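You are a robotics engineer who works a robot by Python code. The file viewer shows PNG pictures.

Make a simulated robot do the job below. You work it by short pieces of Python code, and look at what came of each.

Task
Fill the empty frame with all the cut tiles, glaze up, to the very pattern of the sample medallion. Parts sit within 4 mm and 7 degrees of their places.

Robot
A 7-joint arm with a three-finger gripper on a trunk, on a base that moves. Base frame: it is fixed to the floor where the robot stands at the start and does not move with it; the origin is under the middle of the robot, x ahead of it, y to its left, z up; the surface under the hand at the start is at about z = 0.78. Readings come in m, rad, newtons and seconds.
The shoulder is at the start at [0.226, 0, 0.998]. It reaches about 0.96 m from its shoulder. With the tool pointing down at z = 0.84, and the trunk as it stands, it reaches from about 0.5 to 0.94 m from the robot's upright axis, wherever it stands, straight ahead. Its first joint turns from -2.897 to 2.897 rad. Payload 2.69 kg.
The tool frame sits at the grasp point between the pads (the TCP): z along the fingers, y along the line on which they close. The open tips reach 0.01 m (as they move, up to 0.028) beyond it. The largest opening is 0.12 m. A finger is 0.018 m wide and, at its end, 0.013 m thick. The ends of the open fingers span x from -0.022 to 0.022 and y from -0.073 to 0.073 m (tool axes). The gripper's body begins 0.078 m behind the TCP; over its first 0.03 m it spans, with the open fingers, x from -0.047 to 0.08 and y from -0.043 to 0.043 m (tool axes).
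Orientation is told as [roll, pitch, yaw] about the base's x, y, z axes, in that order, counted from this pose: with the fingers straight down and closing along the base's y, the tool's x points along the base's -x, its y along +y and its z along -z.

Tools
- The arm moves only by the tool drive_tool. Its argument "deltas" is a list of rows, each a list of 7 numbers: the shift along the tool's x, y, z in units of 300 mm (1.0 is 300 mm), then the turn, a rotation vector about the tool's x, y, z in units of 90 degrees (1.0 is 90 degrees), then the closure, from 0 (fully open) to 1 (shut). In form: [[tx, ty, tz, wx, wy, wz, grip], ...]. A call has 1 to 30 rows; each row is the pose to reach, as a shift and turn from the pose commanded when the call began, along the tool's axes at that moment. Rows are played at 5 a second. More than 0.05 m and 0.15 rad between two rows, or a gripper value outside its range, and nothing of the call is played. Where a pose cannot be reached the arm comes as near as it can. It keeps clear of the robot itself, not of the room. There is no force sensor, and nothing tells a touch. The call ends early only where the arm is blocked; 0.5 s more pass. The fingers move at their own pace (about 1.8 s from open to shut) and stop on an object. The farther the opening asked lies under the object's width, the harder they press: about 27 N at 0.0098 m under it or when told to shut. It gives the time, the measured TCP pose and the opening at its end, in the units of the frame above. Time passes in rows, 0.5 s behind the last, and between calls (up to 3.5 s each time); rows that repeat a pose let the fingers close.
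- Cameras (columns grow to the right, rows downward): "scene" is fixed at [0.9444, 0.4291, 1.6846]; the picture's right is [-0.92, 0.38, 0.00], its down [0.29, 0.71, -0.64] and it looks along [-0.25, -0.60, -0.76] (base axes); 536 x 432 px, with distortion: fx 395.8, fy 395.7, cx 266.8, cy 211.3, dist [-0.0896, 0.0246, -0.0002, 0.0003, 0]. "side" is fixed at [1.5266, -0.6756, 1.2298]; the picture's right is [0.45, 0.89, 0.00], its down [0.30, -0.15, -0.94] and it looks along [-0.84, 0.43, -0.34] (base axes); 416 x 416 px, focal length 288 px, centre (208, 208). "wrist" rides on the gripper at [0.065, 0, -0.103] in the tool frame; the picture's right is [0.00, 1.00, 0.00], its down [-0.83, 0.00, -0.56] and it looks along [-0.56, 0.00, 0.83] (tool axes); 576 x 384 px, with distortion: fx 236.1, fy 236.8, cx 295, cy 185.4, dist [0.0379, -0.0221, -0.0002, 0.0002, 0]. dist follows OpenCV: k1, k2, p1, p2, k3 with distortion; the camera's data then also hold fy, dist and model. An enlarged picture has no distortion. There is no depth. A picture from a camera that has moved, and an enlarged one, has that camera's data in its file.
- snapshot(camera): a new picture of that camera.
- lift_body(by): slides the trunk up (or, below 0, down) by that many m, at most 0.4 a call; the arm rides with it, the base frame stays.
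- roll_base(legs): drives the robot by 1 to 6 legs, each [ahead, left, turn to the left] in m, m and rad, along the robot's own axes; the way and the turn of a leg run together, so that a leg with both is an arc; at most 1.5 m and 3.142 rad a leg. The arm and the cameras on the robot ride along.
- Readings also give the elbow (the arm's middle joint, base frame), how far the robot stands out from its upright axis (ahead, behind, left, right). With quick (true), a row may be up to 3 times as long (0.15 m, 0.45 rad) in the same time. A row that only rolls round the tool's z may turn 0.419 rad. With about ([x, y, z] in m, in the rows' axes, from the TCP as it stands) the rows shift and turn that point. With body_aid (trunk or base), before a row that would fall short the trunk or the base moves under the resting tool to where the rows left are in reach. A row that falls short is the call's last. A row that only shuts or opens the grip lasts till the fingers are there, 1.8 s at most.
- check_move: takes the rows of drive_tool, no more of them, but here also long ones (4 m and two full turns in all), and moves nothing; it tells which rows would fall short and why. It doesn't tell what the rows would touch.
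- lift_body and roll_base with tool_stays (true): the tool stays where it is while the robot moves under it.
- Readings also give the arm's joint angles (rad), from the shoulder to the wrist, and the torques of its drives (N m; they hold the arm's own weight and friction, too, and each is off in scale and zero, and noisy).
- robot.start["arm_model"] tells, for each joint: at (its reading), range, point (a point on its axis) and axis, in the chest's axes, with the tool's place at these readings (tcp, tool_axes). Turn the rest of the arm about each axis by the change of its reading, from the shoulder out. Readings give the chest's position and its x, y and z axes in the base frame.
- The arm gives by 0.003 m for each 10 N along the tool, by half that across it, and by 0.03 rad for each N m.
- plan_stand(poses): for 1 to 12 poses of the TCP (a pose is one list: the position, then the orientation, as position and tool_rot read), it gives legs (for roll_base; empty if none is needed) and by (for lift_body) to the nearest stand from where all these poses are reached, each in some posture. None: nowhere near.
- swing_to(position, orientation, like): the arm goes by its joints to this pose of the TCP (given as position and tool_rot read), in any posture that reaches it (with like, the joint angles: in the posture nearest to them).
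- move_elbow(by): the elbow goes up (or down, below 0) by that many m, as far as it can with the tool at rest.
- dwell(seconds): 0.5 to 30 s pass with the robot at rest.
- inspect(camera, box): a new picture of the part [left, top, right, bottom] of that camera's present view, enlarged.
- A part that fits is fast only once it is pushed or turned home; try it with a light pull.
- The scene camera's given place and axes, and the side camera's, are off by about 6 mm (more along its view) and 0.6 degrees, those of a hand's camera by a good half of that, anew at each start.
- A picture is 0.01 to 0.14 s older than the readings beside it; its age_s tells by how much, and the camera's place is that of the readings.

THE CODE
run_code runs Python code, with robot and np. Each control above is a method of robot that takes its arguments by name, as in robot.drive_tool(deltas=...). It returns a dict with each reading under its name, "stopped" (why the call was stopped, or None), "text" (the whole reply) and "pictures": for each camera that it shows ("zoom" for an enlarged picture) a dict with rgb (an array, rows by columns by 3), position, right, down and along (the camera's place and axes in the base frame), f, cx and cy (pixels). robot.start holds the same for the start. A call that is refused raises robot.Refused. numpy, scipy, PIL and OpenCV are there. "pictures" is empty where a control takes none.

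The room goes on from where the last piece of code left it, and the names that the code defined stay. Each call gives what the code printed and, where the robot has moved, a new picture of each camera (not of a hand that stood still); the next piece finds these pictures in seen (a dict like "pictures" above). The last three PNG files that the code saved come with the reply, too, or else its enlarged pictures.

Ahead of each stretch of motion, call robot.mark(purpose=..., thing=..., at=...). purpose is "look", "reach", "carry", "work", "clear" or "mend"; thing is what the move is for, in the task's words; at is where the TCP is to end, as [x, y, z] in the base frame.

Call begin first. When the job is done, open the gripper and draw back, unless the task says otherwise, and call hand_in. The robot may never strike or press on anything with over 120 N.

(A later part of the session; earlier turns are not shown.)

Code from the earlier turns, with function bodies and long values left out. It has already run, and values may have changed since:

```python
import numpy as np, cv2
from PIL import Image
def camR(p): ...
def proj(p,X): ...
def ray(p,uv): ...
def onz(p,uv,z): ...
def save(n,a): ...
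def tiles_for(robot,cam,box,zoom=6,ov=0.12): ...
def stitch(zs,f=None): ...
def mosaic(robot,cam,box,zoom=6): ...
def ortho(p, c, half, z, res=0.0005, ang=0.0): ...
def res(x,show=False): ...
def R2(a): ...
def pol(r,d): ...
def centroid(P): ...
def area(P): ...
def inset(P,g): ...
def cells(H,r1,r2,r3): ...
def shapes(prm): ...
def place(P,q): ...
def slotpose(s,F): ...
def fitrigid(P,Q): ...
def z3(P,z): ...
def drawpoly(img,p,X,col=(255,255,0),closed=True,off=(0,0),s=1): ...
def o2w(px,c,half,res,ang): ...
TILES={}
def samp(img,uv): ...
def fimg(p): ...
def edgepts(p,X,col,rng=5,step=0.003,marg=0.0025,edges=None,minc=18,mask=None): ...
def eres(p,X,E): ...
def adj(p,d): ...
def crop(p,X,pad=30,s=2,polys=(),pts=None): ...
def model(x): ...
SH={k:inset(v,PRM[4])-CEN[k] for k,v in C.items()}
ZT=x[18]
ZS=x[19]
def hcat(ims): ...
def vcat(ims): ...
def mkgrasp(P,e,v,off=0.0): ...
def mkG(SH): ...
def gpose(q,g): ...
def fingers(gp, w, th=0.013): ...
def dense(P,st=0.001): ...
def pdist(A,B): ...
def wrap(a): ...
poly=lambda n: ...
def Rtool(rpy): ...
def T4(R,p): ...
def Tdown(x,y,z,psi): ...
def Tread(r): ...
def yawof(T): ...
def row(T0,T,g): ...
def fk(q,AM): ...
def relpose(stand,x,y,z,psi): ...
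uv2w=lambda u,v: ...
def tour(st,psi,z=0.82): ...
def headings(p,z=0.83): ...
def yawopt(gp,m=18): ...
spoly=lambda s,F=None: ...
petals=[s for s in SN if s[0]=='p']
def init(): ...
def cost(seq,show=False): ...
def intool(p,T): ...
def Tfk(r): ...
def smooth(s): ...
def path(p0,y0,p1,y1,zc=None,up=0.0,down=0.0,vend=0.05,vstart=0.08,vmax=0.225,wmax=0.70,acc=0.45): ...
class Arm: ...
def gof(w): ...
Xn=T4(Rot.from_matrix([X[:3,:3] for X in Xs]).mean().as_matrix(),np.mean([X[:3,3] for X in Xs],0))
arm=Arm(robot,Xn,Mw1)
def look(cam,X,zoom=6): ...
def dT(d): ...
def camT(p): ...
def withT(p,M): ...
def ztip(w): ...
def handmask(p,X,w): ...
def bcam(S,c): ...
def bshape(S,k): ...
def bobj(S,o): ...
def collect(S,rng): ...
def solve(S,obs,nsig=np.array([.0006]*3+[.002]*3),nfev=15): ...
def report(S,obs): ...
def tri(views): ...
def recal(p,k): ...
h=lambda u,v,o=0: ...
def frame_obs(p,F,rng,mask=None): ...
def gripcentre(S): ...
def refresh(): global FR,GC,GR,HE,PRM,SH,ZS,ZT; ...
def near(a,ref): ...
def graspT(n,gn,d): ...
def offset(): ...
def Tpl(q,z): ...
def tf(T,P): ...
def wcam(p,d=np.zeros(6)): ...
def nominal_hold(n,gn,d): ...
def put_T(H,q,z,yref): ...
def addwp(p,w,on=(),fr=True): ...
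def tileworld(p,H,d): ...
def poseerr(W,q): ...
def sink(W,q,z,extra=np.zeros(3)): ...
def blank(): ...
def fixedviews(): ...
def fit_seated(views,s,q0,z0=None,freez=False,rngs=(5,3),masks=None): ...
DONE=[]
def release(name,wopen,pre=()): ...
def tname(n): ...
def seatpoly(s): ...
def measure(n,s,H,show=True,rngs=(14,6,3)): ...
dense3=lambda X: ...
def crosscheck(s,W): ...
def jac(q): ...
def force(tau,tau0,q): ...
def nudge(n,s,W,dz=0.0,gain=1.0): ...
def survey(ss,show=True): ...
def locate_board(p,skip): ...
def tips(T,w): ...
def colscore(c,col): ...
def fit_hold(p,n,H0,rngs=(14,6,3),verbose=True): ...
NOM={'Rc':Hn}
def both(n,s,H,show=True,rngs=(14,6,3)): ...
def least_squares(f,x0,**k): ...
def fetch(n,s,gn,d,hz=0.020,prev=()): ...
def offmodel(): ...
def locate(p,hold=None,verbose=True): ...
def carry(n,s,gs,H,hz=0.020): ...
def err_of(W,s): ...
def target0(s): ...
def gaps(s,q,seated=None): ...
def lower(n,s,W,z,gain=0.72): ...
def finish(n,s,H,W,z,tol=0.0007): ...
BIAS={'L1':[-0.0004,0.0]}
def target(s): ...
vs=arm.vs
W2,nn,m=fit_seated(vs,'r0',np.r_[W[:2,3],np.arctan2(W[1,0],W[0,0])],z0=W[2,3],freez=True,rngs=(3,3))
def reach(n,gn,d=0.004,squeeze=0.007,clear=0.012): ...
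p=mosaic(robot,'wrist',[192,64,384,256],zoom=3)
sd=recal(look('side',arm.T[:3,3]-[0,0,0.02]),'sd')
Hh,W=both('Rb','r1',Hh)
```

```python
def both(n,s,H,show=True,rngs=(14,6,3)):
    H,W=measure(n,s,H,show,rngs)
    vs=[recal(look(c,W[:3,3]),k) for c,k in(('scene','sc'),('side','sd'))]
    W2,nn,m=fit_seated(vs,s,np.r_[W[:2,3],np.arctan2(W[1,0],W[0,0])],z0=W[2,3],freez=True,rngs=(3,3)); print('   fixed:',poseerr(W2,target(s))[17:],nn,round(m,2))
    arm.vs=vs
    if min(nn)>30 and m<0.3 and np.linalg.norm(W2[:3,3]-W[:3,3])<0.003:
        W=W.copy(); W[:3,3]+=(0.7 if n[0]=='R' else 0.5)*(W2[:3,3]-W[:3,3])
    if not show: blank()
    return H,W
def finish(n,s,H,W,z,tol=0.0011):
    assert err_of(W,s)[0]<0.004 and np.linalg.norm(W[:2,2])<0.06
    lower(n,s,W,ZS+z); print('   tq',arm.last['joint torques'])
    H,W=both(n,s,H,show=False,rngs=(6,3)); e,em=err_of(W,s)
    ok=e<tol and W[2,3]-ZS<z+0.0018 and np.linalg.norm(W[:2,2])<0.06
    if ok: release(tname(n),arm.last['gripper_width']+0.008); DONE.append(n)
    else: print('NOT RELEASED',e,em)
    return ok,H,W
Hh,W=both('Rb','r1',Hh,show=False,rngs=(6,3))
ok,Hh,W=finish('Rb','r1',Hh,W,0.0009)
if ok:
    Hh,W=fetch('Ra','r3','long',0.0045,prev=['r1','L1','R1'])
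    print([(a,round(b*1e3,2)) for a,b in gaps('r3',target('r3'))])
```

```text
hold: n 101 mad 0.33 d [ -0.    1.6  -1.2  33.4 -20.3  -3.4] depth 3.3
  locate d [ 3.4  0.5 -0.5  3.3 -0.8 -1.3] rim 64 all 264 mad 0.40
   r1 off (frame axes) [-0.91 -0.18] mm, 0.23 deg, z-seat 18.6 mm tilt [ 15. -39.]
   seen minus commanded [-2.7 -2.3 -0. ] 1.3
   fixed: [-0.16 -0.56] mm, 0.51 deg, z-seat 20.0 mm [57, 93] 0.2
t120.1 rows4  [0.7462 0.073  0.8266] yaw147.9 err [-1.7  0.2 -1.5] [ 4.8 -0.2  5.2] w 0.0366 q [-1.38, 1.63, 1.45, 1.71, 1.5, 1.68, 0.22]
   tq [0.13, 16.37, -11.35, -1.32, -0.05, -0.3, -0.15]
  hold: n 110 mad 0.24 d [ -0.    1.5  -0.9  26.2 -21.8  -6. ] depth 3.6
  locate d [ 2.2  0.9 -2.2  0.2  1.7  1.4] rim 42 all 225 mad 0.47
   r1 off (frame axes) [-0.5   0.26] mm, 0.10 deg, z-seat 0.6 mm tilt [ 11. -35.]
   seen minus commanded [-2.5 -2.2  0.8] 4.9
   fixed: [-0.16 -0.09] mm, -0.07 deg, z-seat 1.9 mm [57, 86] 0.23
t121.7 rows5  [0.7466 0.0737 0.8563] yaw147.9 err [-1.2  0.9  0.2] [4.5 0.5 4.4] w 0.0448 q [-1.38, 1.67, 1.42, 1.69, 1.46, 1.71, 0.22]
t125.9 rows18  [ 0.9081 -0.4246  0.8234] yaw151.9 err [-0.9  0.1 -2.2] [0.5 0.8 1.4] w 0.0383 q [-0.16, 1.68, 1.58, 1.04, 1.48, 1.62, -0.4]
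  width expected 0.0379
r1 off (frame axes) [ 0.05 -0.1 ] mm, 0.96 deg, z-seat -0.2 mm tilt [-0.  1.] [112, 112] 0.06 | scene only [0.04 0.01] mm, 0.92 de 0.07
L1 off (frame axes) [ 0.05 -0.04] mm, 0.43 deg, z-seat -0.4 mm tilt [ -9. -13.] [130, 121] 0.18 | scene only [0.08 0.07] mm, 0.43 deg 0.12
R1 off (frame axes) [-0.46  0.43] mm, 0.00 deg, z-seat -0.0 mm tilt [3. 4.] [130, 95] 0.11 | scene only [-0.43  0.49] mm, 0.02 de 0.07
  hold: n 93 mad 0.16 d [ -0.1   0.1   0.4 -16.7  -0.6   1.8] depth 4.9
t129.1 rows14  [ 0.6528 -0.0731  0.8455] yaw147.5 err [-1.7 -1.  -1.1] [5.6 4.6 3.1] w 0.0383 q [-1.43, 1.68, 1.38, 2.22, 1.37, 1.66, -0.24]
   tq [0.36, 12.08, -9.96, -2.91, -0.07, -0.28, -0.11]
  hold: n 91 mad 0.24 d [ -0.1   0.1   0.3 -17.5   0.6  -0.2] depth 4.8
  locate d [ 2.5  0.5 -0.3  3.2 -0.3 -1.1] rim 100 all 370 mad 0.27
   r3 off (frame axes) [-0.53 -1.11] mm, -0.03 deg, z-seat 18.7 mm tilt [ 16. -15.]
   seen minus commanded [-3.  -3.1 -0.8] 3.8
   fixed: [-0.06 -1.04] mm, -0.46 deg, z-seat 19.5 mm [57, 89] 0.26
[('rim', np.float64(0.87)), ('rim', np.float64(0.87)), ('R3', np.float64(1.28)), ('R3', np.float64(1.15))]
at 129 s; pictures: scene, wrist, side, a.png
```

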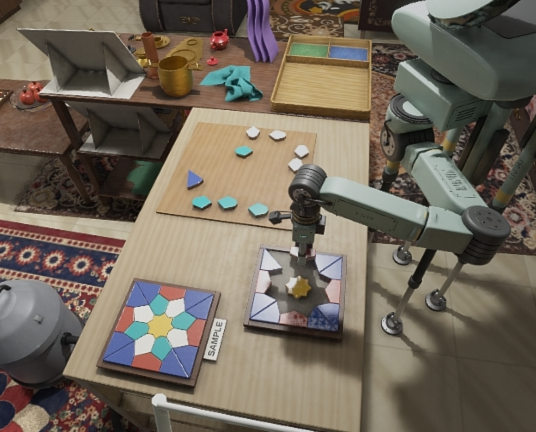

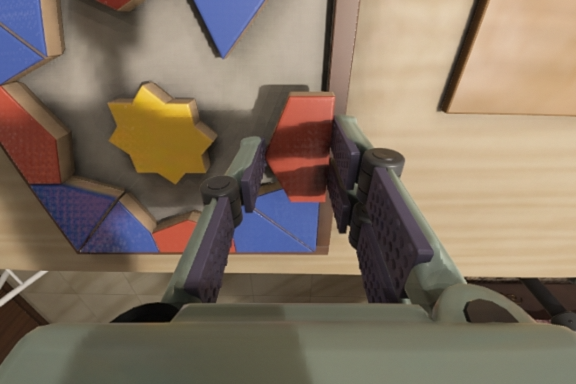

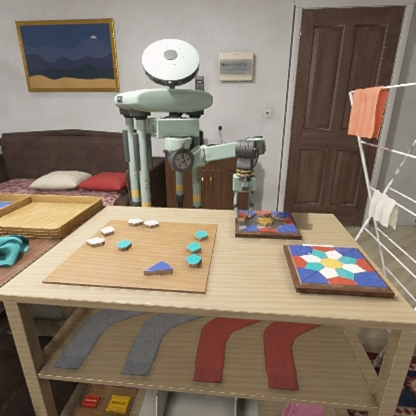

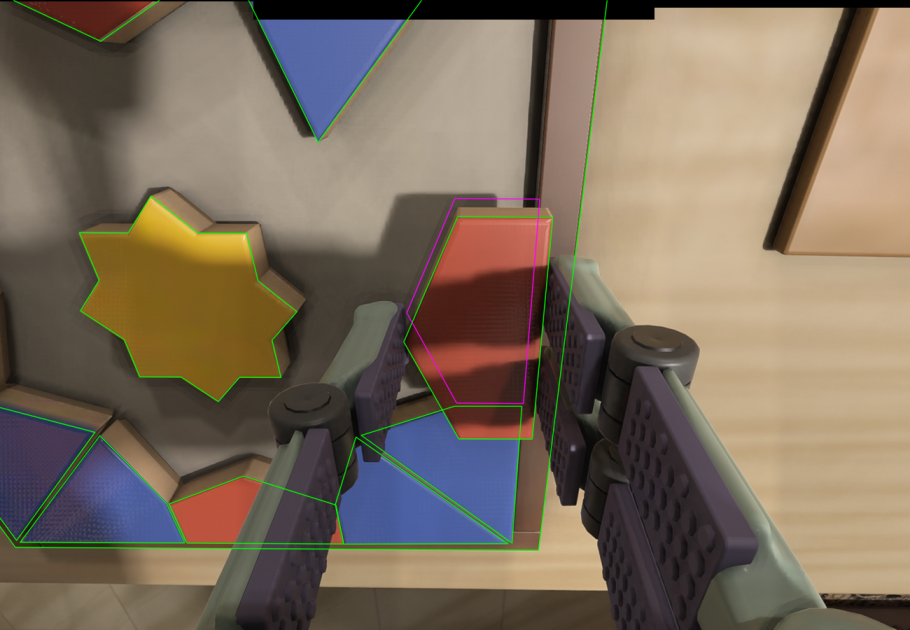

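```python
BIAS['r3']=[-0.0003,-0.0001]
ok,Hh,W=finish('Ra','r3',Hh,W,0.0012)
if ok:
    Hh,W=fetch('Ba','L3','rim',0.0035,prev=['r3','R3','R0'])
    print([(a,round(b*1e3,2)) for a,b in gaps('L3',target('L3'))])
```

```text
t130.3 rows4  [ 0.6532 -0.0718  0.8272] yaw147.6 err [-1.6 -0.4 -0.8] [6.3 3.2 2.7] w 0.0383 q [-1.43, 1.66, 1.42, 2.22, 1.41, 1.64, -0.24]
   tq [-0.08, 12.01, -9.94, -2.1, -0.05, -0.3, -0.17]
  hold: n 91 mad 0.24 d [ -0.1   0.1   0.4 -16.2   0.8  -0.5] depth 4.9
  locate d [ 2.6  0.5 -0.7  2.  -1.1 -1.3] rim 64 all 314 mad 0.62
   r3 off (frame axes) [-0.38  0.35] mm, -0.06 deg, z-seat 0.8 mm tilt [ 14. -16.]
   seen minus commanded [-2.7 -2.6 -0.2] 3.1
   fixed: [-0.02  0.55] mm, -0.45 deg, z-seat 1.9 mm [59, 86] 0.28
t132.0 rows5  [ 0.6546 -0.0729  0.8558] yaw147.6 err [-0.3 -1.4 -0.2] [6.6 2.  2.3] w 0.0465 q [-1.43, 1.7, 1.36, 2.2, 1.35, 1.67, -0.23]
t136.0 rows16  [ 0.8416 -0.4595  0.8237] yaw116.3 err [-0.6  0.9 -1.8] [ 4.6 -1.6  1.7] w 0.0569 q [-0.2, 1.7, 1.58, 1.32, 1.44, 1.6, -0.01]
  width expected 0.0569
r3 off (frame axes) [-0.02  0.51] mm, -0.22 deg, z-seat -0.0 mm tilt [17.  8.] [112, 111] 0.16 | scene only [-0.03  0.61] mm, 0.21 de 0.2
R3 off (frame axes) [0.15 0.45] mm, 0.28 deg, z-seat -0.0 mm tilt [6. 9.] [129, 81] 0.09 | scene only [-0.02  0.34] mm, 0.41 deg 0.08
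R0 off (frame axes) [-1.11  0.46] mm, 0.70 deg, z-seat -0.3 mm tilt [18.  2.] [130, 130] 0.15 | scene only [-1.2   0.55] mm, 0.76 de 0.16
  hold: n 119 mad 0.20 d [-0.2 -0.   0.2 -1.  -0.9 -1.8] depth 3.7
t138.9 rows13  [ 0.6989 -0.0896  0.8467] yaw148.0 err [-1.7  0.3 -0.3] [-1.3  2.4 -0.4] w 0.0569 q [-1.3, 1.7, 1.42, 2.08, 1.38, 1.64, -0.24]
   tq [0.27, 12.77, -10.52, -2.82, -0.12, -0.32, -0.12]
  hold: n 119 mad 0.09 d [-0.1  0.1  0.4 -1.7 -1.8 -1.4] depth 3.9
  locate d [ 2.8  0.8 -0.7 -0.5  0.1  1.2] rim 197 all 591 mad 0.30
   L3 off (frame axes) [-1.37 -0.33] mm, -0.22 deg, z-seat 20.7 mm tilt [6. 2.]
   seen minus commanded [-3.4 -1.9  0.8] -1.3
   fixed: [-1.37 -0.06] mm, -0.03 deg, z-seat 21.9 mm [85, 117] 0.12
[('R0', np.float64(1.36)), ('R0', np.float64(0.72)), ('r3', np.float64(0.96)), ('r3', np.float64(1.0)), ('rim', np.float64(0.74)), ('rim', np.float64(1.11))]
at 139 s; pictures: scene, wrist, side, a.png
```

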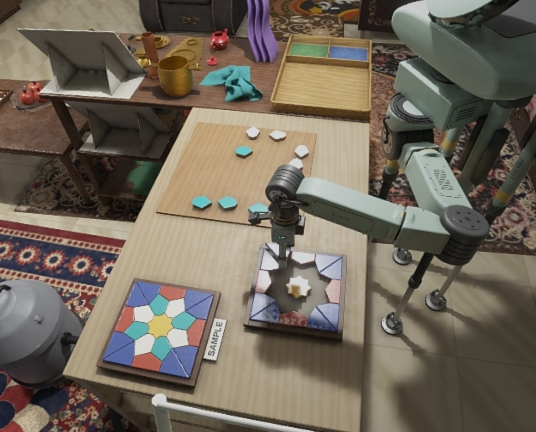

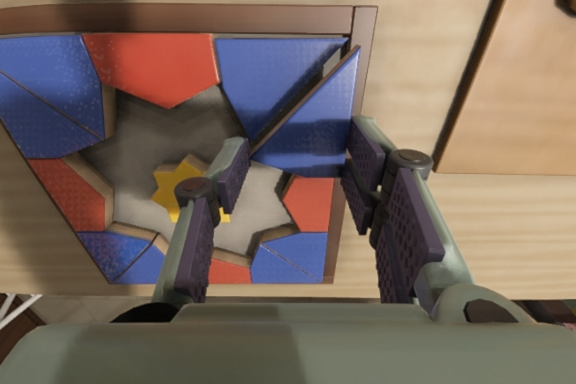

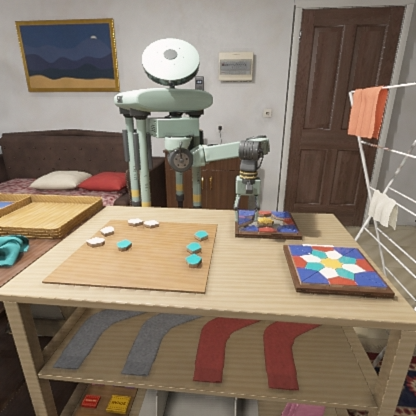

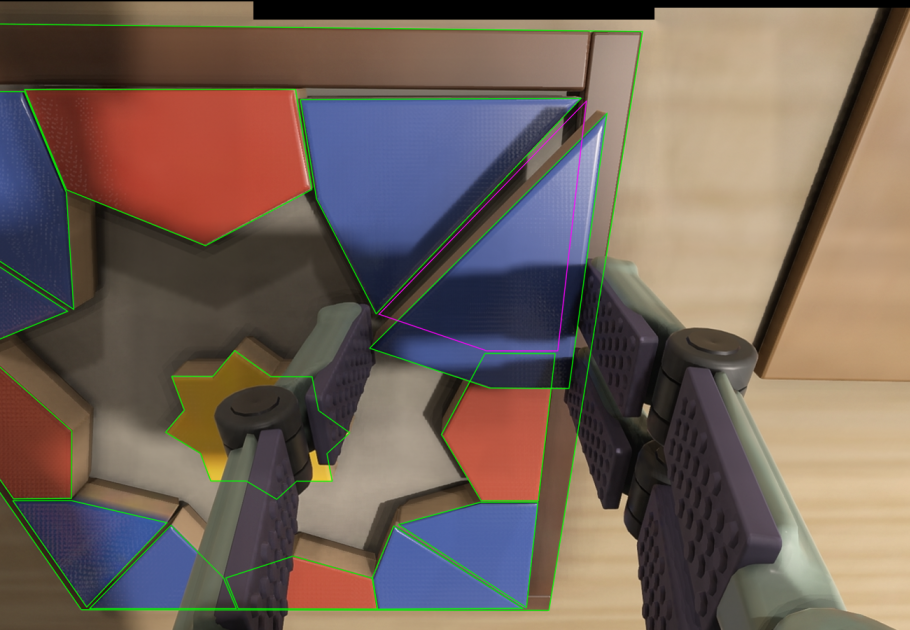

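```python
ok,Hh,W=finish('Ba','L3',Hh,W,0.0072)
if ok:
    NOM['Tb']=reach('Tb','s1',0.0035)
    a,b=survey(['L3','R0','r3']); Image.open('a.png').save('b.png')
    p=mosaic(robot,'wrist',[192,64,384,256],zoom=3); Hh=fit_hold(p,'Tb',NOM['Tb']); save('a.png',p['rgb'][:450])
    for s in petals: print(s,[(a_,round(b_*1e3,1)) for a_,b_ in gaps(s,target(s))])
```

```text
t140.0 rows4  [ 0.7001 -0.0904  0.8341] yaw148.2 err [-1.4  0.   1.8] [0.6 2.5 4.5] w 0.0569 q [-1.3, 1.68, 1.44, 2.09, 1.41, 1.62, -0.26]
   tq [0.19, 12.89, -9.46, -2.93, 0.22, -0.44, -0.15]
  hold: n 119 mad 0.14 d [-0.1  0.1  0.5 -0.1  0.2 -1.1] depth 4.0
  locate d [3.1 0.5 0.7 2.2 0.8 0.8] rim 183 all 546 mad 0.35
   L3 off (frame axes) [-0.01 -0.65] mm, 0.30 deg, z-seat 6.7 mm tilt [1. 1.]
   seen minus commanded [-3.5 -2.5  1.4] 4.4
   fixed: [ 0.21 -0.7 ] mm, 0.27 deg, z-seat 7.2 mm [79, 114] 0.1
t141.7 rows5  [ 0.7013 -0.09    0.8594] yaw148.2 err [-0.1  0.4 -1. ] [ 0.  -0.5  3.4] w 0.0651 q [-1.29, 1.72, 1.39, 2.07, 1.35, 1.66, -0.25]
t144.9 rows12  [ 0.7683 -0.334   0.8275] yaw125.3 err [-2.3  0.6  1.2] [ 0.1 -1.4  2.4] w 0.0454 q [-0.62, 1.72, 1.52, 1.82, 1.42, 1.58, -0.25]
  width expected 0.0455
L3 off (frame axes) [-0.58 -0.32] mm, -0.32 deg, z-seat 0.4 mm tilt [-1.  1.] [130, 107] 0.1 | scene only [-0.56 -0.51] mm, -0.40 de 0.13
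R0 off (frame axes) [-1.53  1.03] mm, -0.62 deg, z-seat -0.3 mm tilt [ 4. -1.] [114, 107] 0.12 | scene only [-1.59  1.16] mm, -0.60 de 0.09
r3 off (frame axes) [-0.49  0.47] mm, -0.15 deg, z-seat 0.2 mm tilt [11.  8.] [112, 112] 0.11 | scene only [-0.45  0.35] mm, -0.02 de 0.32
  hold: n 96 mad 0.16 d [ 0.9  0.2 -1.9 -1.5 11.9  1.7] depth 1.6
p0 [('star', np.float64(0.7)), ('star', np.float64(0.7)), ('r0', np.float64(1.0)), ('r0', np.float64(0.7)), ('L0', np.float64(0.7)), ('L0', np.float64(0.6)), ('star', np.float64(1.2)), ('star', np.float64(1.3))]
p1 [('star', np.float64(1.0)), ('star', np.float64(1.0)), ('R1', np.float64(0.9)), ('R1', np.float64(0.9)), ('r1', np.float64(1.5)), ('r1', np.float64(1.0)), ('star', np.float64(1.0)), ('star', np.float64(1.0))]
p2 [('star', np.float64(1.0)), ('star', np.float64(1.0)), ('r1', np.float64(1.3)), ('r1', np.float64(0.8)), ('L1', np.float64(1.1)), ('L1', np.float64(0.8)), ('star', np.float64(1.0)), ('star', np.float64(1.0))]
p3 [('star', np.float64(1.2)), ('star', np.float64(1.2)), ('R2', np.float64(1.0)), ('R2', np.float64(0.9)), ('r2', np.float64(1.5)), ('r2', np.float64(1.5)), ('star', np.float64(1.1)), ('star', np.float64(1.1))]
p4 [('star', np.float64(0.7)), ('star', np.float64(0.7)), ('r2', np.float64(0.8)), ('r2', np.float64(1.0)), ('L2', np.float64(0.8)), ('L2', np.float64(0.6)), ('star', np.float64(1.4)), ('star', np.float64(1.5))]
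p5 [('star', np.float64(1.1)), ('star', np.float64(1.0)), ('R3', np.float64(1.2)), ('R3', np.float64(1.0)), ('r3', np.float64(0.8)), ('r3', np.float64(0.8)), ('star', np.float64(1.2)), ('star', np.float64(1.2))]
p6 [('star', np.float64(0.8)), ('star', np.float64(0.8)), ('r3', np.float64(0.8)), ('r3', np.float64(0.8)), ('L3', np.float64(0.8)), ('L3', np.float64(0.8)), ('star', np.float64(1.3)), ('star', np.float64(1.2))]
p7 [('star', np.float64(1.3)), ('star', np.float64(1.3)), ('R0', np.float64(0.2)), ('R0', np.float64(0.7)), ('r0', np.float64(0.9)), ('r0', np.float64(0.6)), ('star', np.float64(0.5)), ('star', np.float64(0.5))]
at 145 s; pictures: scene, wrist, side, b.png, a.png
```

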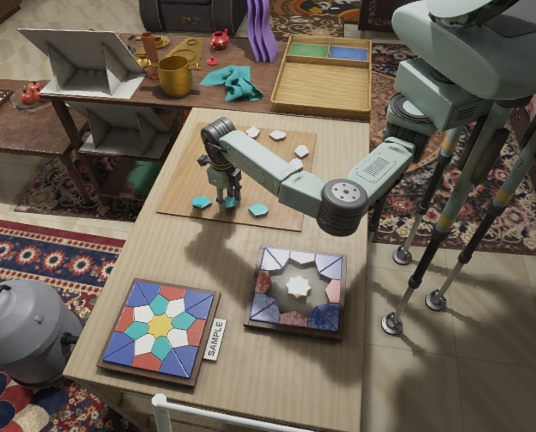

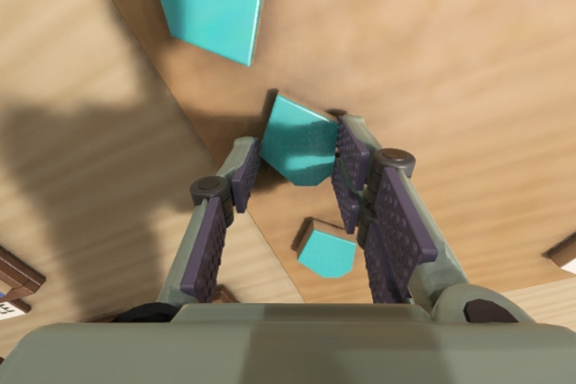

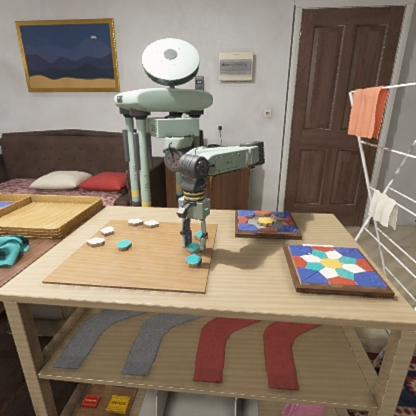

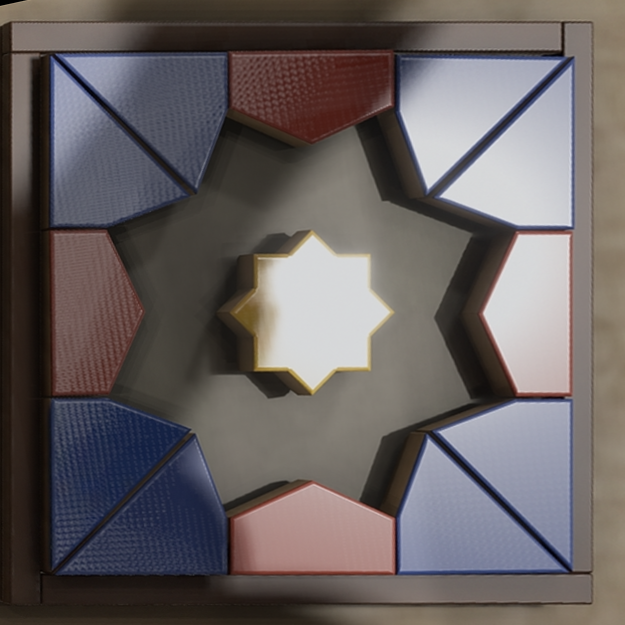

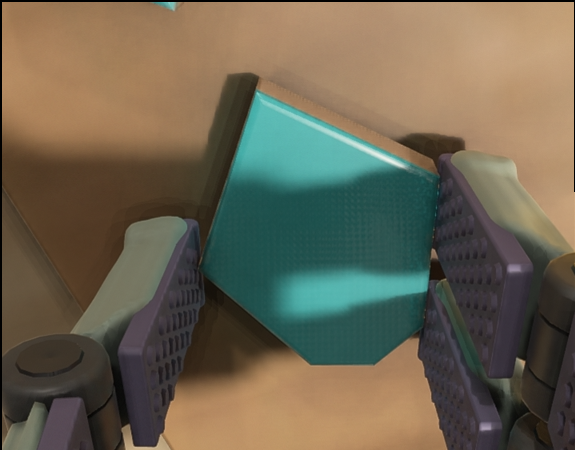

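```python
p=mosaic(robot,'wrist',[0,0,576,320],zoom=3); Hh=fit_hold(p,'Tb',NOM['Tb'])
d,nn=locate_board(p,DONE+['Tb']); Wb=tileworld(p,Hh,d); Tv=camT(p)@dT(d)@np.linalg.inv(Xn)
print(nn,(d*1e3).round(1),'tile z above board seat',round((Wb[2,3]-ZT)*1e3,2),'seen-commanded',((Tv[:3,3]-arm.Tc[:3,3])*1e3).round(1),'depth from hand height',round((ZT-(Tv[2,3]-GC[2]-ztip(0.0454)))*1e3,2))
print(arm.last['chest position'],Tfk(arm.last)[:3,3]-arm.Tc[:3,3],np.array(arm.last['position'])-arm.Tc[:3,3])
sd=recal(look('side',arm.T[:3,3]-[0,0,0.02]),'sd'); X=z3(place(SH['petal'],TILES['Tb']['q']),ZT)
save('a.png',crop(sd,np.vstack([X,X+[0,0,.02],X-[0,0,.016]]),35,4,tips(Tv,0.0454)))
```

```text
hold: n 96 mad 0.15 d [ 1.   0.1 -1.8 -1.7 10.3  1.6] depth 1.7
63 [ 1.7 -0.3 -0.   0.5 -1.1 -2.2] tile z above board seat -0.77 seen-commanded [-3.3 -0.6  1. ] depth from hand height 2.49
[0.195, -0.1885, 0.9998] [-0.0024327   0.00132531  0.00071595] [-0.0029213   0.00114071  0.00051025]
at 145 s; pictures: a.png
```

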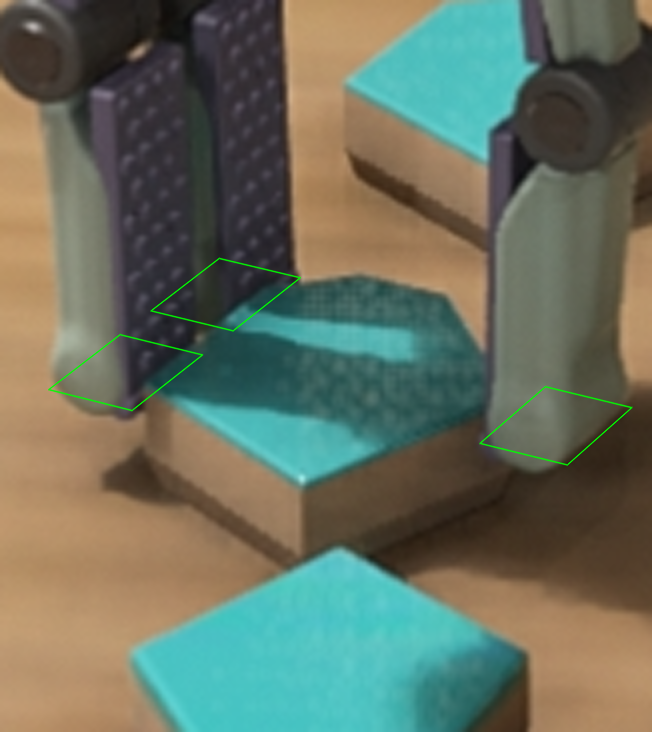

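```python
carry('Tb','p6','s1',Hh); Hh,W=both('Tb','p6',Hh)
```

```text
t148.0 rows13  [ 0.6945 -0.0525  0.8494] yaw57.4 err [-0.5 -1.  -0.2] [0.5 3.3 2.2] w 0.0454 q [-1.37, 1.67, 1.4, 2.06, 1.4, 1.68, 1.43]
   tq [-0.3, 13.23, -10.85, -2.19, -0.11, -0.27, -0.16]
  hold: n 96 mad 0.09 d [ 1.   0.2 -1.6  1.4 12.4  1.8] depth 1.9
  locate d [ 0.9 -0.9  0.2 -1.8 -0.2  0.1] rim 185 all 482 mad 0.30
   p6 off (frame axes) [0.74 0.06] mm, -0.04 deg, z-seat 19.1 mm tilt [ -6. -12.]
   seen minus commanded [-1.5 -1.  -0.6] 2.0
   fixed: [ 0.87 -0.14] mm, -0.47 deg, z-seat 20.0 mm [51, 69] 0.16
at 148 s; pictures: scene, wrist, side, a.png
```

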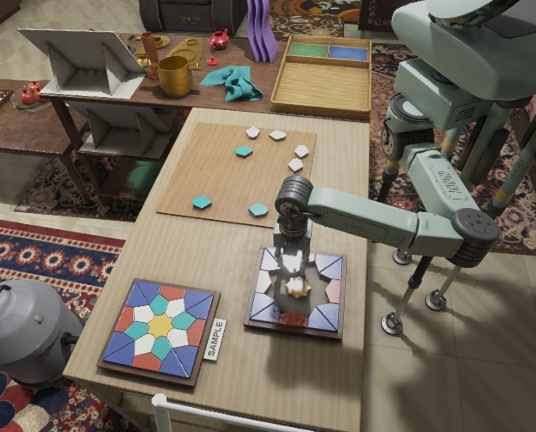

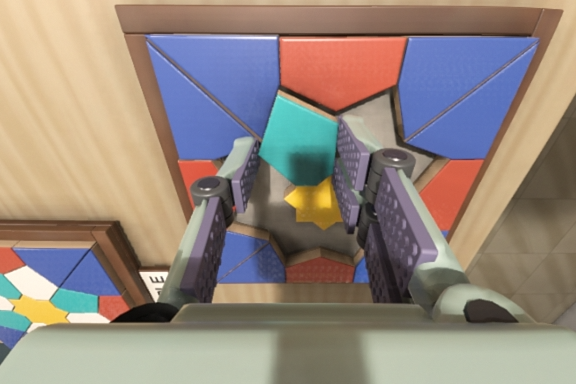

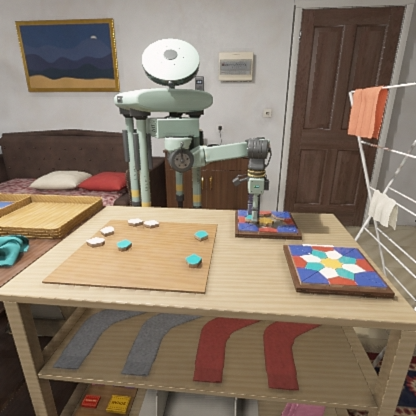

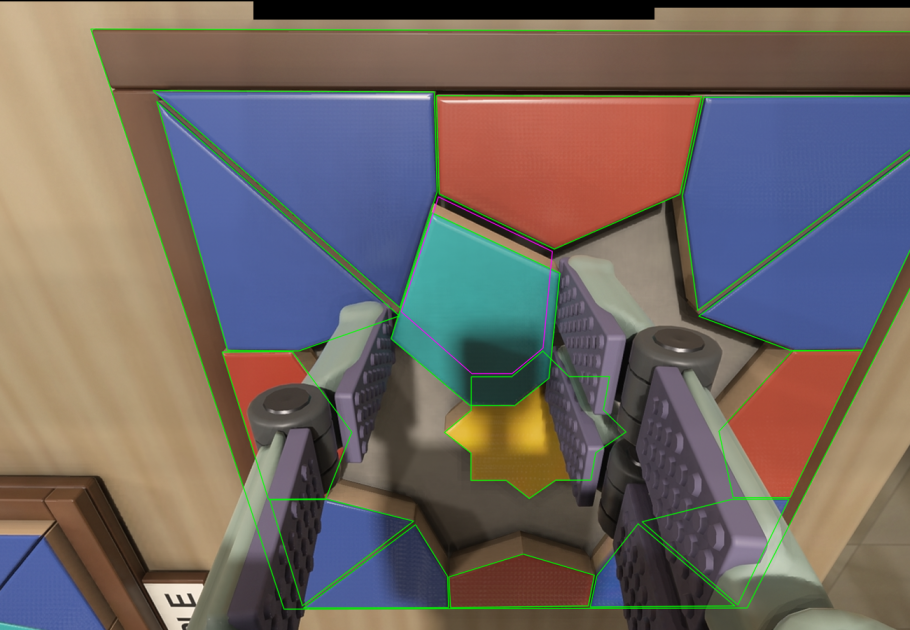

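```python
def tipz(): return arm.Tv[2,3]-GC[2]-ztip(arm.last['gripper_width'])
def finishd(n,s,H,W,tol=0.0011):
    z=W[2,3]-tipz()+0.0037; print('  aim z-seat %.1f'%(z*1e3))
    assert err_of(W,s)[0]<0.004 and np.linalg.norm(W[:2,2])<0.06
    lower(n,s,W,ZS+z); print('   tq',arm.last['joint torques'])
    H,W=both(n,s,H,show=False,rngs=(6,3)); e,em=err_of(W,s); print('   tips over seat %.1f'%((tipz()-ZS)*1e3))
    ok=e<tol and W[2,3]-ZS<z+0.0018 and np.linalg.norm(W[:2,2])<0.06
    if ok: release(tname(n),arm.last['gripper_width']+0.008); DONE.append(n)
    else: print('NOT RELEASED',e,em)
    return ok,H,W
def showgaps(s): print(s,[(a_,round(float(b_)*1e3,1)) for a_,b_ in gaps(s,target(s))])
ok,Hh,W=finishd('Tb','p6',Hh,W)
if ok:
    Hh,W=fetch('Wa','p5','s1',0.0038,prev=['p6','star','r3','L3']); showgaps('p5')
```

```text
aim z-seat 6.1
t149.0 rows3  [ 0.6945 -0.05    0.8345] yaw57.4 err [-0.   1.1 -1.1] [0.4 2.8 1.7] w 0.0454 q [-1.37, 1.66, 1.42, 2.07, 1.42, 1.66, 1.43]
   tq [0.44, 13.8, -10.4, -2.43, -0.1, -0.15, -0.17]
  hold: n 96 mad 0.07 d [ 0.9  0.2 -1.7  0.3 13.3  3.1] depth 1.8
  locate d [ 0.3 -0.9 -2.  -0.3 -0.3 -0.7] rim 164 all 457 mad 0.29
   p6 off (frame axes) [0.04 0.84] mm, 0.08 deg, z-seat 5.7 mm tilt [ -5. -11.]
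   seen minus commanded [-1.2 -0.2  0.1] 2.2
   fixed: [0.18 0.47] mm, -0.20 deg, z-seat 6.9 mm [47, 67] 0.14
   tips over seat 4.0
t150.6 rows5  [ 0.6935 -0.0503  0.8631] yaw57.4 err [-1.   0.9 -0.5] [-0.5  0.2  3.2] w 0.0536 q [-1.37, 1.69, 1.37, 2.05, 1.37, 1.7, 1.44]
t155.2 rows19  [ 0.5857 -0.6127  0.8254] yaw45.2 err [-1.3  0.2 -0.6] [ 4.7 -1.3  1.1] w 0.0453 q [0.09, 1.82, 1.62, 1.74, 1.33, 1.48, 0.54]
  width expected 0.0455
p6 off (frame axes) [0.26 1.09] mm, 0.05 deg, z-seat 0.0 mm tilt [17.  1.] [83, 95] 0.13 | scene only [0.27 1.11] mm, -0.17 de 0.2
star off (frame axes) [0.02 0.48] mm, 0.33 deg, z-seat 0.1 mm tilt [ 5. -8.] [112, 112] 0.11 | scene only [0.02 0.43] mm, 0.44 deg 0.09
r3 off (frame axes) [-0.41  0.51] mm, -0.05 deg, z-seat 0.0 mm tilt [11.  5.] [105, 112] 0.16 | scene only [-0.44  0.45] mm, 0.05 de 0.09
L3 off (frame axes) [-1.11 -0.25] mm, -0.09 deg, z-seat 0.1 mm tilt [6. 2.] [112, 62] 0.08 | scene only [-1.03 -0.36] mm, -0.14 de 0.12
  hold: n 87 mad 0.11 d [ 0.6  0.2 -0.4  4.3  8.2  1.9] depth 3.4
t159.1 rows17  [ 0.6582 -0.0315  0.8473] yaw12.5 err [-1.5  1.  -0.9] [1.7 0.3 1. ] w 0.0453 q [-1.48, 1.65, 1.37, 2.15, 1.4, 1.7, 2.24]
   tq [-0.05, 12.68, -10.14, -2.46, -0.07, -0.25, -0.12]
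  hold: n 89 mad 0.11 d [ 0.4  0.3 -0.9 -0.  19.3  4.1] depth 2.9
  locate d [-0.5  1.2 -0.6  1.4 -0.2 -1.5] rim 152 all 466 mad 0.22
   p5 off (frame axes) [-0.18  0.91] mm, 0.10 deg, z-seat 19.5 mm tilt [-17.  -5.]
   seen minus commanded [-0.9  0.6  0.2] 2.2
   fixed: [-1.51  0.89] mm, -0.08 deg, z-seat 19.6 mm [32, 57] 0.14
p5 [('star', 1.2), ('star', 1.1), ('R3', 1.2), ('R3', 1.0), ('r3', 0.8), ('r3', 0.8), ('p6', 1.0), ('p6', 1.1), ('star', 1.5), ('star', 1.4)]
at 159 s; pictures: scene, wrist, side, a.png
```

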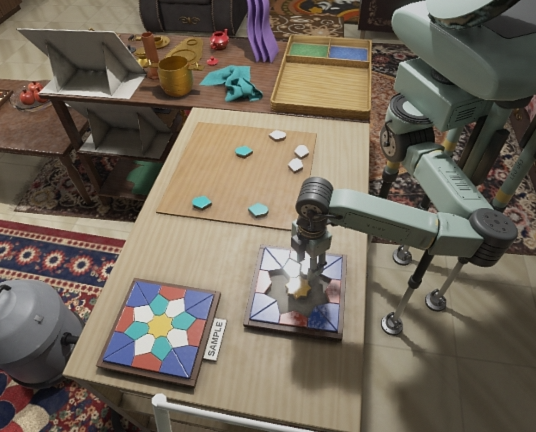

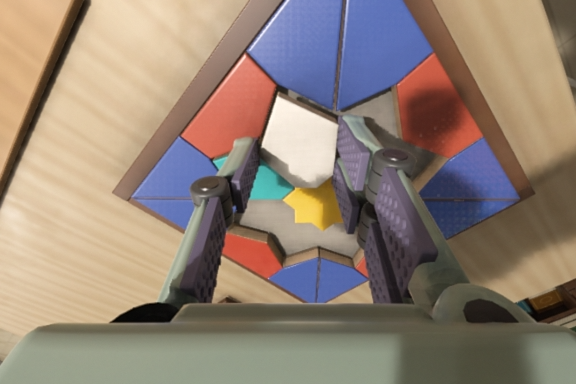

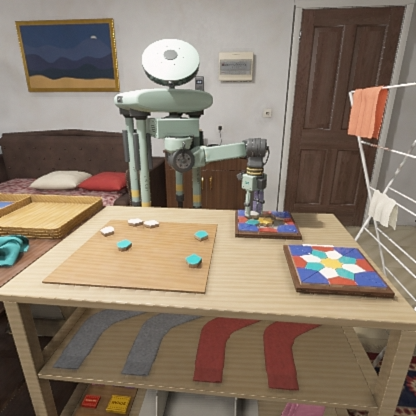

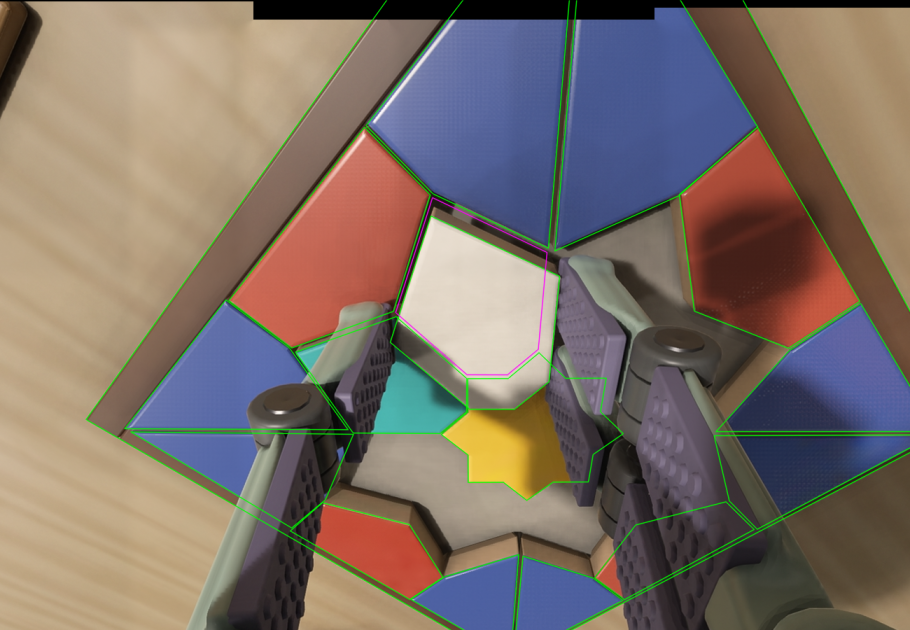

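```python
def both(n,s,H,show=True,rngs=(14,6,3)):
    H,W=measure(n,s,H,show,rngs)
    vs=[recal(look(c,W[:3,3]),k) for c,k in(('scene','sc'),('side','sd'))]
    W2,nn,m=fit_seated(vs,s,np.r_[W[:2,3],np.arctan2(W[1,0],W[0,0])],z0=W[2,3],freez=True,rngs=(3,3)); print('   fixed:',poseerr(W2,target(s))[17:],nn,round(m,2))
    arm.vs=vs
    if min(nn)>40 and m<0.3 and np.linalg.norm(W2[:2,3]-W[:2,3])<0.0008 and abs(W2[2,3]-W[2,3])<0.002:
        W=W.copy(); W[:3,3]+=0.4*(W2[:3,3]-W[:3,3])
    if not show: blank()
    return H,W
W=tileworld(arm.pic,Hh,arm.d)
ok,Hh,W=finishd('Wa','p5',Hh,W)
if ok:
    Hh,W=fetch('Wd','p3','s2',0.0038,prev=['p5','p6','star','R3','r3']); showgaps('p3')
```

```text
aim z-seat 6.6
t160.1 rows3  [ 0.6578 -0.0334  0.8339] yaw12.5 err [-1.6 -0.3 -0.8] [0.4 0.9 2.1] w 0.0453 q [-1.49, 1.63, 1.4, 2.16, 1.42, 1.68, 2.24]
   tq [0.11, 13.14, -10.43, -2.12, -0.06, -0.23, -0.16]
  hold: n 91 mad 0.12 d [ 0.3  0.3 -1.2  2.4 26.7  4.2] depth 2.6
  locate d [ 0.2  1.2 -0.9  0.7  0.7 -1.5] rim 140 all 429 mad 0.27
   p5 off (frame axes) [-0.02 -0.31] mm, 0.13 deg, z-seat 6.2 mm tilt [-25.  -4.]
   seen minus commanded [-1.3  0.1  0.5] 3.7
   fixed: [-1.44 -0.11] mm, 0.10 deg, z-seat 6.6 mm [31, 61] 0.11
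   tips over seat 3.6
t161.9 rows5  [ 0.6588 -0.0329  0.864 ] yaw12.5 err [-0.6  0.1  1.2] [0.6 0.6 2.8] w 0.0527 q [-1.48, 1.67, 1.34, 2.14, 1.36, 1.72, 2.24]
t166.1 rows17  [ 0.4715 -0.4594  0.8261] yaw82.3 err [-0.7 -0.4  0.1] [ 7.9 -0.9  1. ] w 0.0458 q [-0.24, 1.87, 1.47, 2.39, 1.29, 1.42, -0.44]
  width expected 0.0455
p5 off (frame axes) [0.26 0.39] mm, -0.02 deg, z-seat 0.3 mm tilt [ -2. -10.] [96, 96] 0.21 | scene only [0.32 0.31] mm, -0.13 deg 0.21
p6 off (frame axes) [-0.12  1.22] mm, -0.33 deg, z-seat 0.0 mm tilt [23.  3.] [91, 94] 0.16 | scene only [-0.09  1.31] mm, -0.46 de 0.3
star off (frame axes) [0.07 0.56] mm, 0.26 deg, z-seat 0.1 mm tilt [  7. -11.] [112, 109] 0.16 | scene only [0.06 0.52] mm, 0.46 deg 0.2
R3 off (frame axes) [0.06 0.43] mm, 0.32 deg, z-seat 0.1 mm tilt [2. 4.] [128, 81] 0.09 | scene only [-0.05  0.31] mm, 0.42 deg 0.18
r3 off (frame axes) [-0.43  0.52] mm, 0.03 deg, z-seat 0.0 mm tilt [16.  8.] [110, 112] 0.14 | scene only [-0.5   0.37] mm, 0.15 de 0.17
  hold: n 80 mad 0.08 d [ 0.3  0.  -1.  11.3  1.2  3.1] depth 2.8
t170.2 rows17  [0.6717 0.045  0.8485] yaw147.4 err [-0.8 -0.4 -0.2] [-0.5  1.   4.8] w 0.0458 q [-1.56, 1.68, 1.41, 1.99, 1.4, 1.67, 0.12]
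   tq [0.33, 14.33, -11.02, -2.71, -0.24, -0.13, -0.18]
  hold: n 65 mad 0.19 d [ 0.3  0.  -0.9 13.   1.1 -0.4] depth 2.9
  locate d [ 3.1 -0.2 -0.1 -1.6 -1.9 -0.2] rim 86 all 296 mad 0.28
   p3 off (frame axes) [ 0.27 -0.36] mm, -0.12 deg, z-seat 19.8 mm tilt [14.  2.]
   seen minus commanded [-2.2 -2.8 -0.1] 3.8
   fixed: [ 0.93 -0.64] mm, -2.32 deg, z-seat 20.1 mm [28, 40] 0.19
p3 [('star', 1.1), ('star', 1.0), ('R2', 1.0), ('R2', 0.9), ('r2', 1.5), ('r2', 1.5), ('star', 1.0), ('star', 0.9)]
at 170 s; pictures: scene, wrist, side, a.png
```

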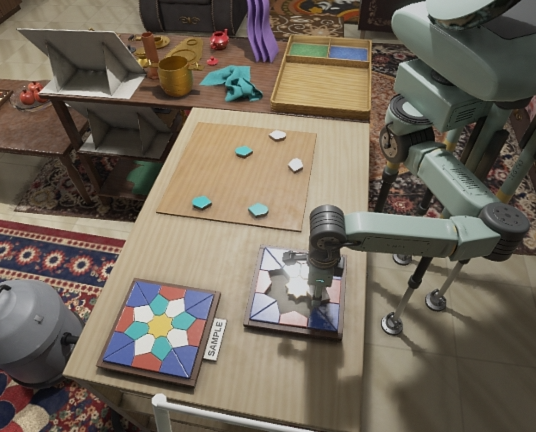

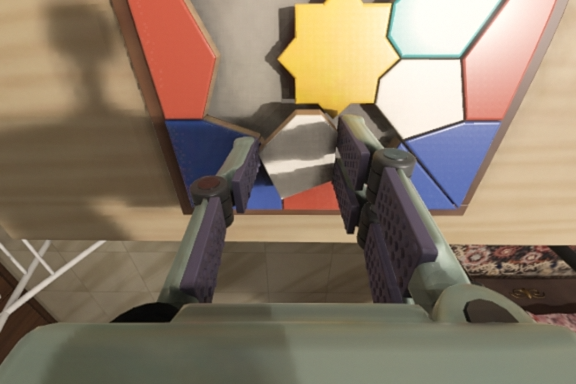

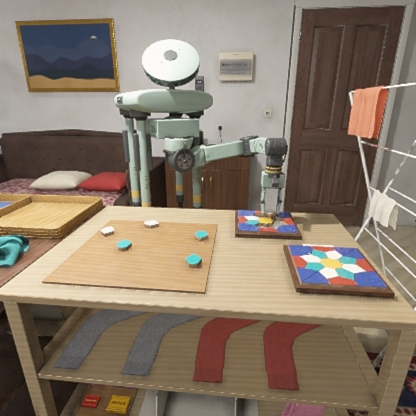

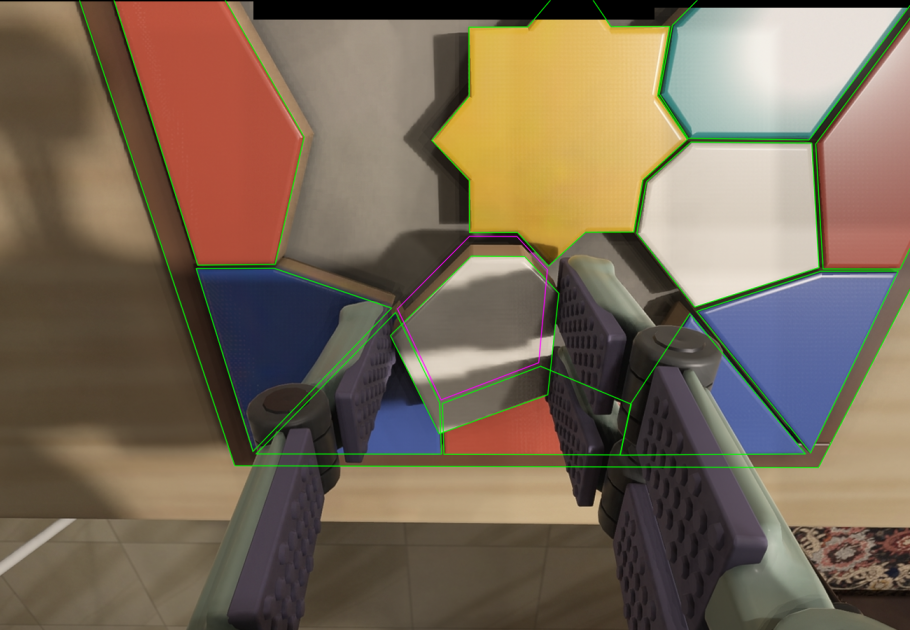

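```python
ok,Hh,W=finishd('Wd','p3',Hh,W)
if ok:
    Hh,W=fetch('Wb','p7','s1',0.0038,prev=['p3','p6','star','R2','r2','R0','r0']); showgaps('p7')
```

```text
aim z-seat 6.6
t171.1 rows3  [0.6716 0.0458 0.8341] yaw147.5 err [-0.8  0.1 -0.9] [0.2 1.9 2.6] w 0.0458 q [-1.56, 1.66, 1.44, 1.99, 1.43, 1.66, 0.12]
   tq [-0.11, 14.02, -11.1, -1.93, -0.12, -0.3, -0.18]
  hold: n 78 mad 0.14 d [ 0.2  0.  -0.9 11.   0.9 -0.2] depth 2.8
  locate d [ 2.6 -0.2 -1.  -0.2 -1.4 -1.8] rim 82 all 287 mad 0.32
   p3 off (frame axes) [0.43 0.65] mm, -0.04 deg, z-seat 5.9 mm tilt [11.  1.]
   seen minus commanded [-1.5 -2.3 -0.2] 3.4
   fixed: [0.45 0.78] mm, -0.83 deg, z-seat 6.5 mm [55, 56] 0.19
   tips over seat 3.1
t172.8 rows5  [0.6724 0.0446 0.8639] yaw147.5 err [ 0.  -1.1  0.9] [-0.6  1.1  1. ] w 0.0541 q [-1.56, 1.7, 1.38, 1.98, 1.37, 1.69, 0.12]
t177.7 rows21  [ 0.5076 -0.5608  0.8259] yaw129.9 err [-1.5 -0.4 -0.1] [ 6.1 -2.9  2.6] w 0.0454 q [0.01, 1.87, 1.58, 2.05, 1.31, 1.43, -1.17]
  width expected 0.0455
p3 off (frame axes) [1.25 0.62] mm, 0.37 deg, z-seat 0.1 mm tilt [ -3. -13.] [96, 95] 0.24 | scene only [1.34 0.44] mm, 0.28 deg 0.27
p6 off (frame axes) [-0.12  1.22] mm, -0.28 deg, z-seat 0.0 mm tilt [22.  3.] [87, 94] 0.15 | scene only [-0.09  1.3 ] mm, -0.47 de 0.28
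star off (frame axes) [0.2  0.53] mm, 0.10 deg, z-seat 0.1 mm tilt [  5. -11.] [112, 109] 0.16 | scene only [0.18 0.48] mm, 0.26 deg 0.21
R2 off (frame axes) [-0.31 -0.4 ] mm, 0.10 deg, z-seat 0.2 mm tilt [ 9. -4.] [130, 82] 0.09 | scene only [-0.34 -0.4 ] mm, 0.15 de 0.07
r2 off (frame axes) [-0.37 -0.19] mm, -0.02 deg, z-seat 0.1 mm tilt [15. -9.] [112, 112] 0.08 | scene only [-0.39 -0.21] mm, -0.03 de 0.09
R0 off (frame axes) [-1.52  1.18] mm, -0.69 deg, z-seat -0.4 mm tilt [ 7. -6.] [129, 79] 0.09 | scene only [-1.59  1.36] mm, -0.58 deg 0.06
r0 off (frame axes) [0.4  0.39] mm, 0.72 deg, z-seat -0.1 mm tilt [ 15. -14.] [108, 112] 0.16 | scene only [0.37 0.38] mm, 0.66 deg 0.14
  hold: n 90 mad 0.16 d [-0.   0.3 -0.8 -0.   4.   2. ] depth 3.0
t181.5 rows17  [ 0.7336 -0.041   0.8461] yaw102.5 err [-1.2 -0.7 -2.4] [2.8 6.9 6.6] w 0.0459 q [-1.29, 1.67, 1.43, 1.92, 1.43, 1.68, 0.7]
   tq [0.53, 14.71, -11.2, -1.95, -0.1, -0.25, -0.2]
  hold: n 89 mad 0.20 d [  1.9  -0.4  -0.2 136.7 116.8 -10.1] depth 3.6
  locate d [ 2.1  0.4 -1.1  0.2 -2.3 -0.5] rim 152 all 487 mad 0.29
   p7 off (frame axes) [ 0.51 -2.02] mm, -0.08 deg, z-seat 19.1 mm tilt [-103. -146.]
   seen minus commanded [-2.9 -1.4 -1.2] 5.7
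   fixed: [ 1.72 -0.69] mm, -0.09 deg, z-seat 20.0 mm [23, 66] 0.13
p7 [('star', 1.1), ('star', 1.1), ('p6', 1.3), ('p6', 1.6), ('R0', 0.3), ('R0', 0.7), ('r0', 1.1), ('r0', 0.7), ('star', 0.6), ('star', 0.5)]
at 182 s; pictures: scene, wrist, side, a.png
```

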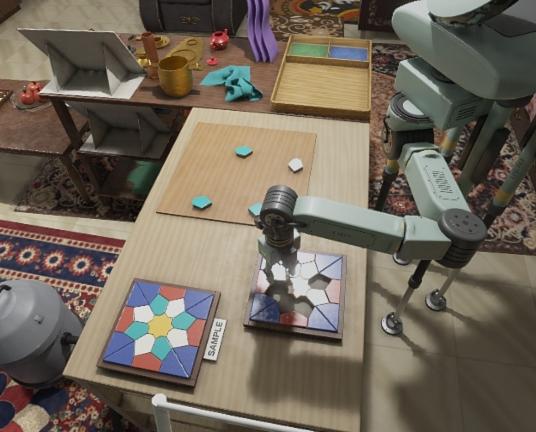

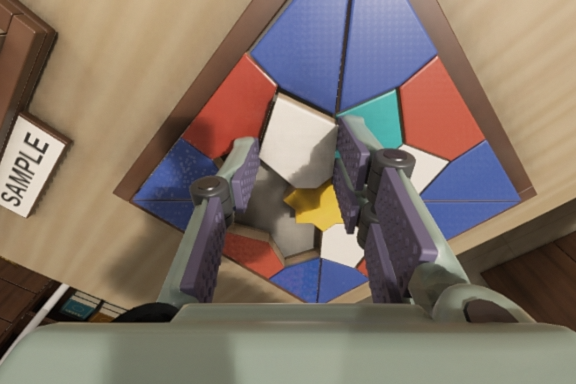

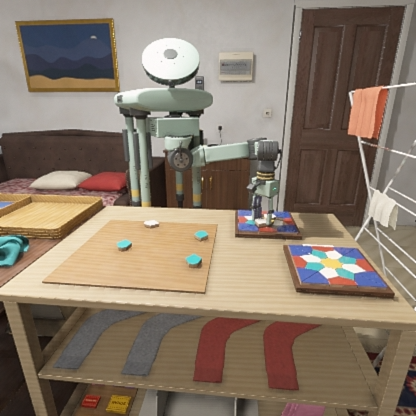

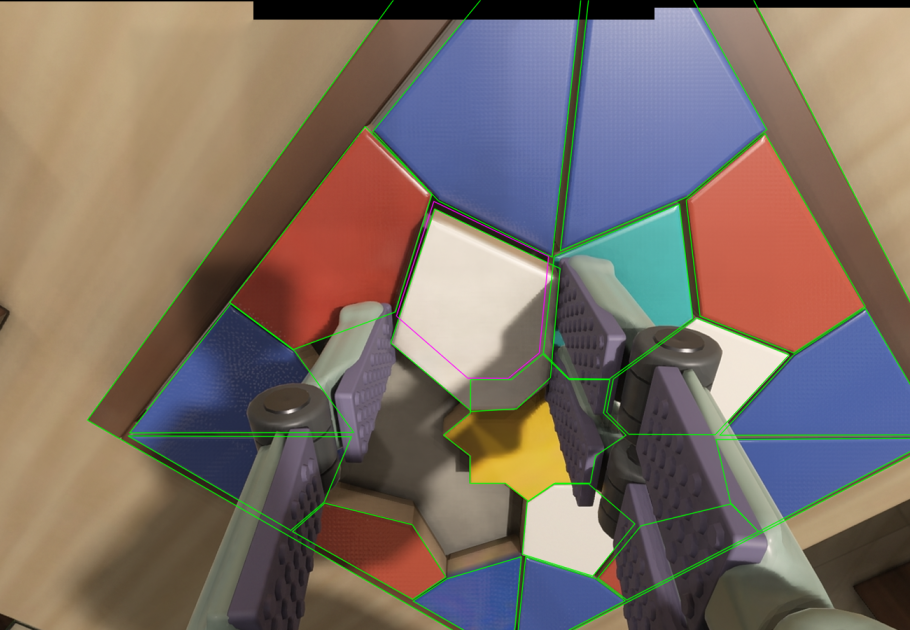

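```python
Hg=NOM['Wb']@dT(np.array([0,0.3,-0.8,0,4,2])*1e-3)
Hh,W=both('Wb','p7',Hg,show=False,rngs=(4,3))
X=tf(W,z3(SH['petal'],0)); pc=wcam(arm.pic,arm.d)
save('a.png',hcat([crop(pc,X,45,2,[X]),crop(arm.vs[1],X,30,3.5,[X])]))
```

```text
hold: n 92 mad 0.16 d [-0.1  0.2 -1.2 -4.3 14.2  2.4] depth 2.5
  locate d [ 2.1  0.4 -1.1  0.2 -2.3 -0.4] rim 153 all 490 mad 0.28
   p7 off (frame axes) [-0.5  -0.19] mm, 0.20 deg, z-seat 18.1 mm tilt [ 12. -16.]
   seen minus commanded [-2.9 -1.4 -1.2] 5.7
   fixed: [-0.67 -0.13] mm, -0.05 deg, z-seat 19.1 mm [47, 72] 0.27
at 182 s; pictures: a.png
```

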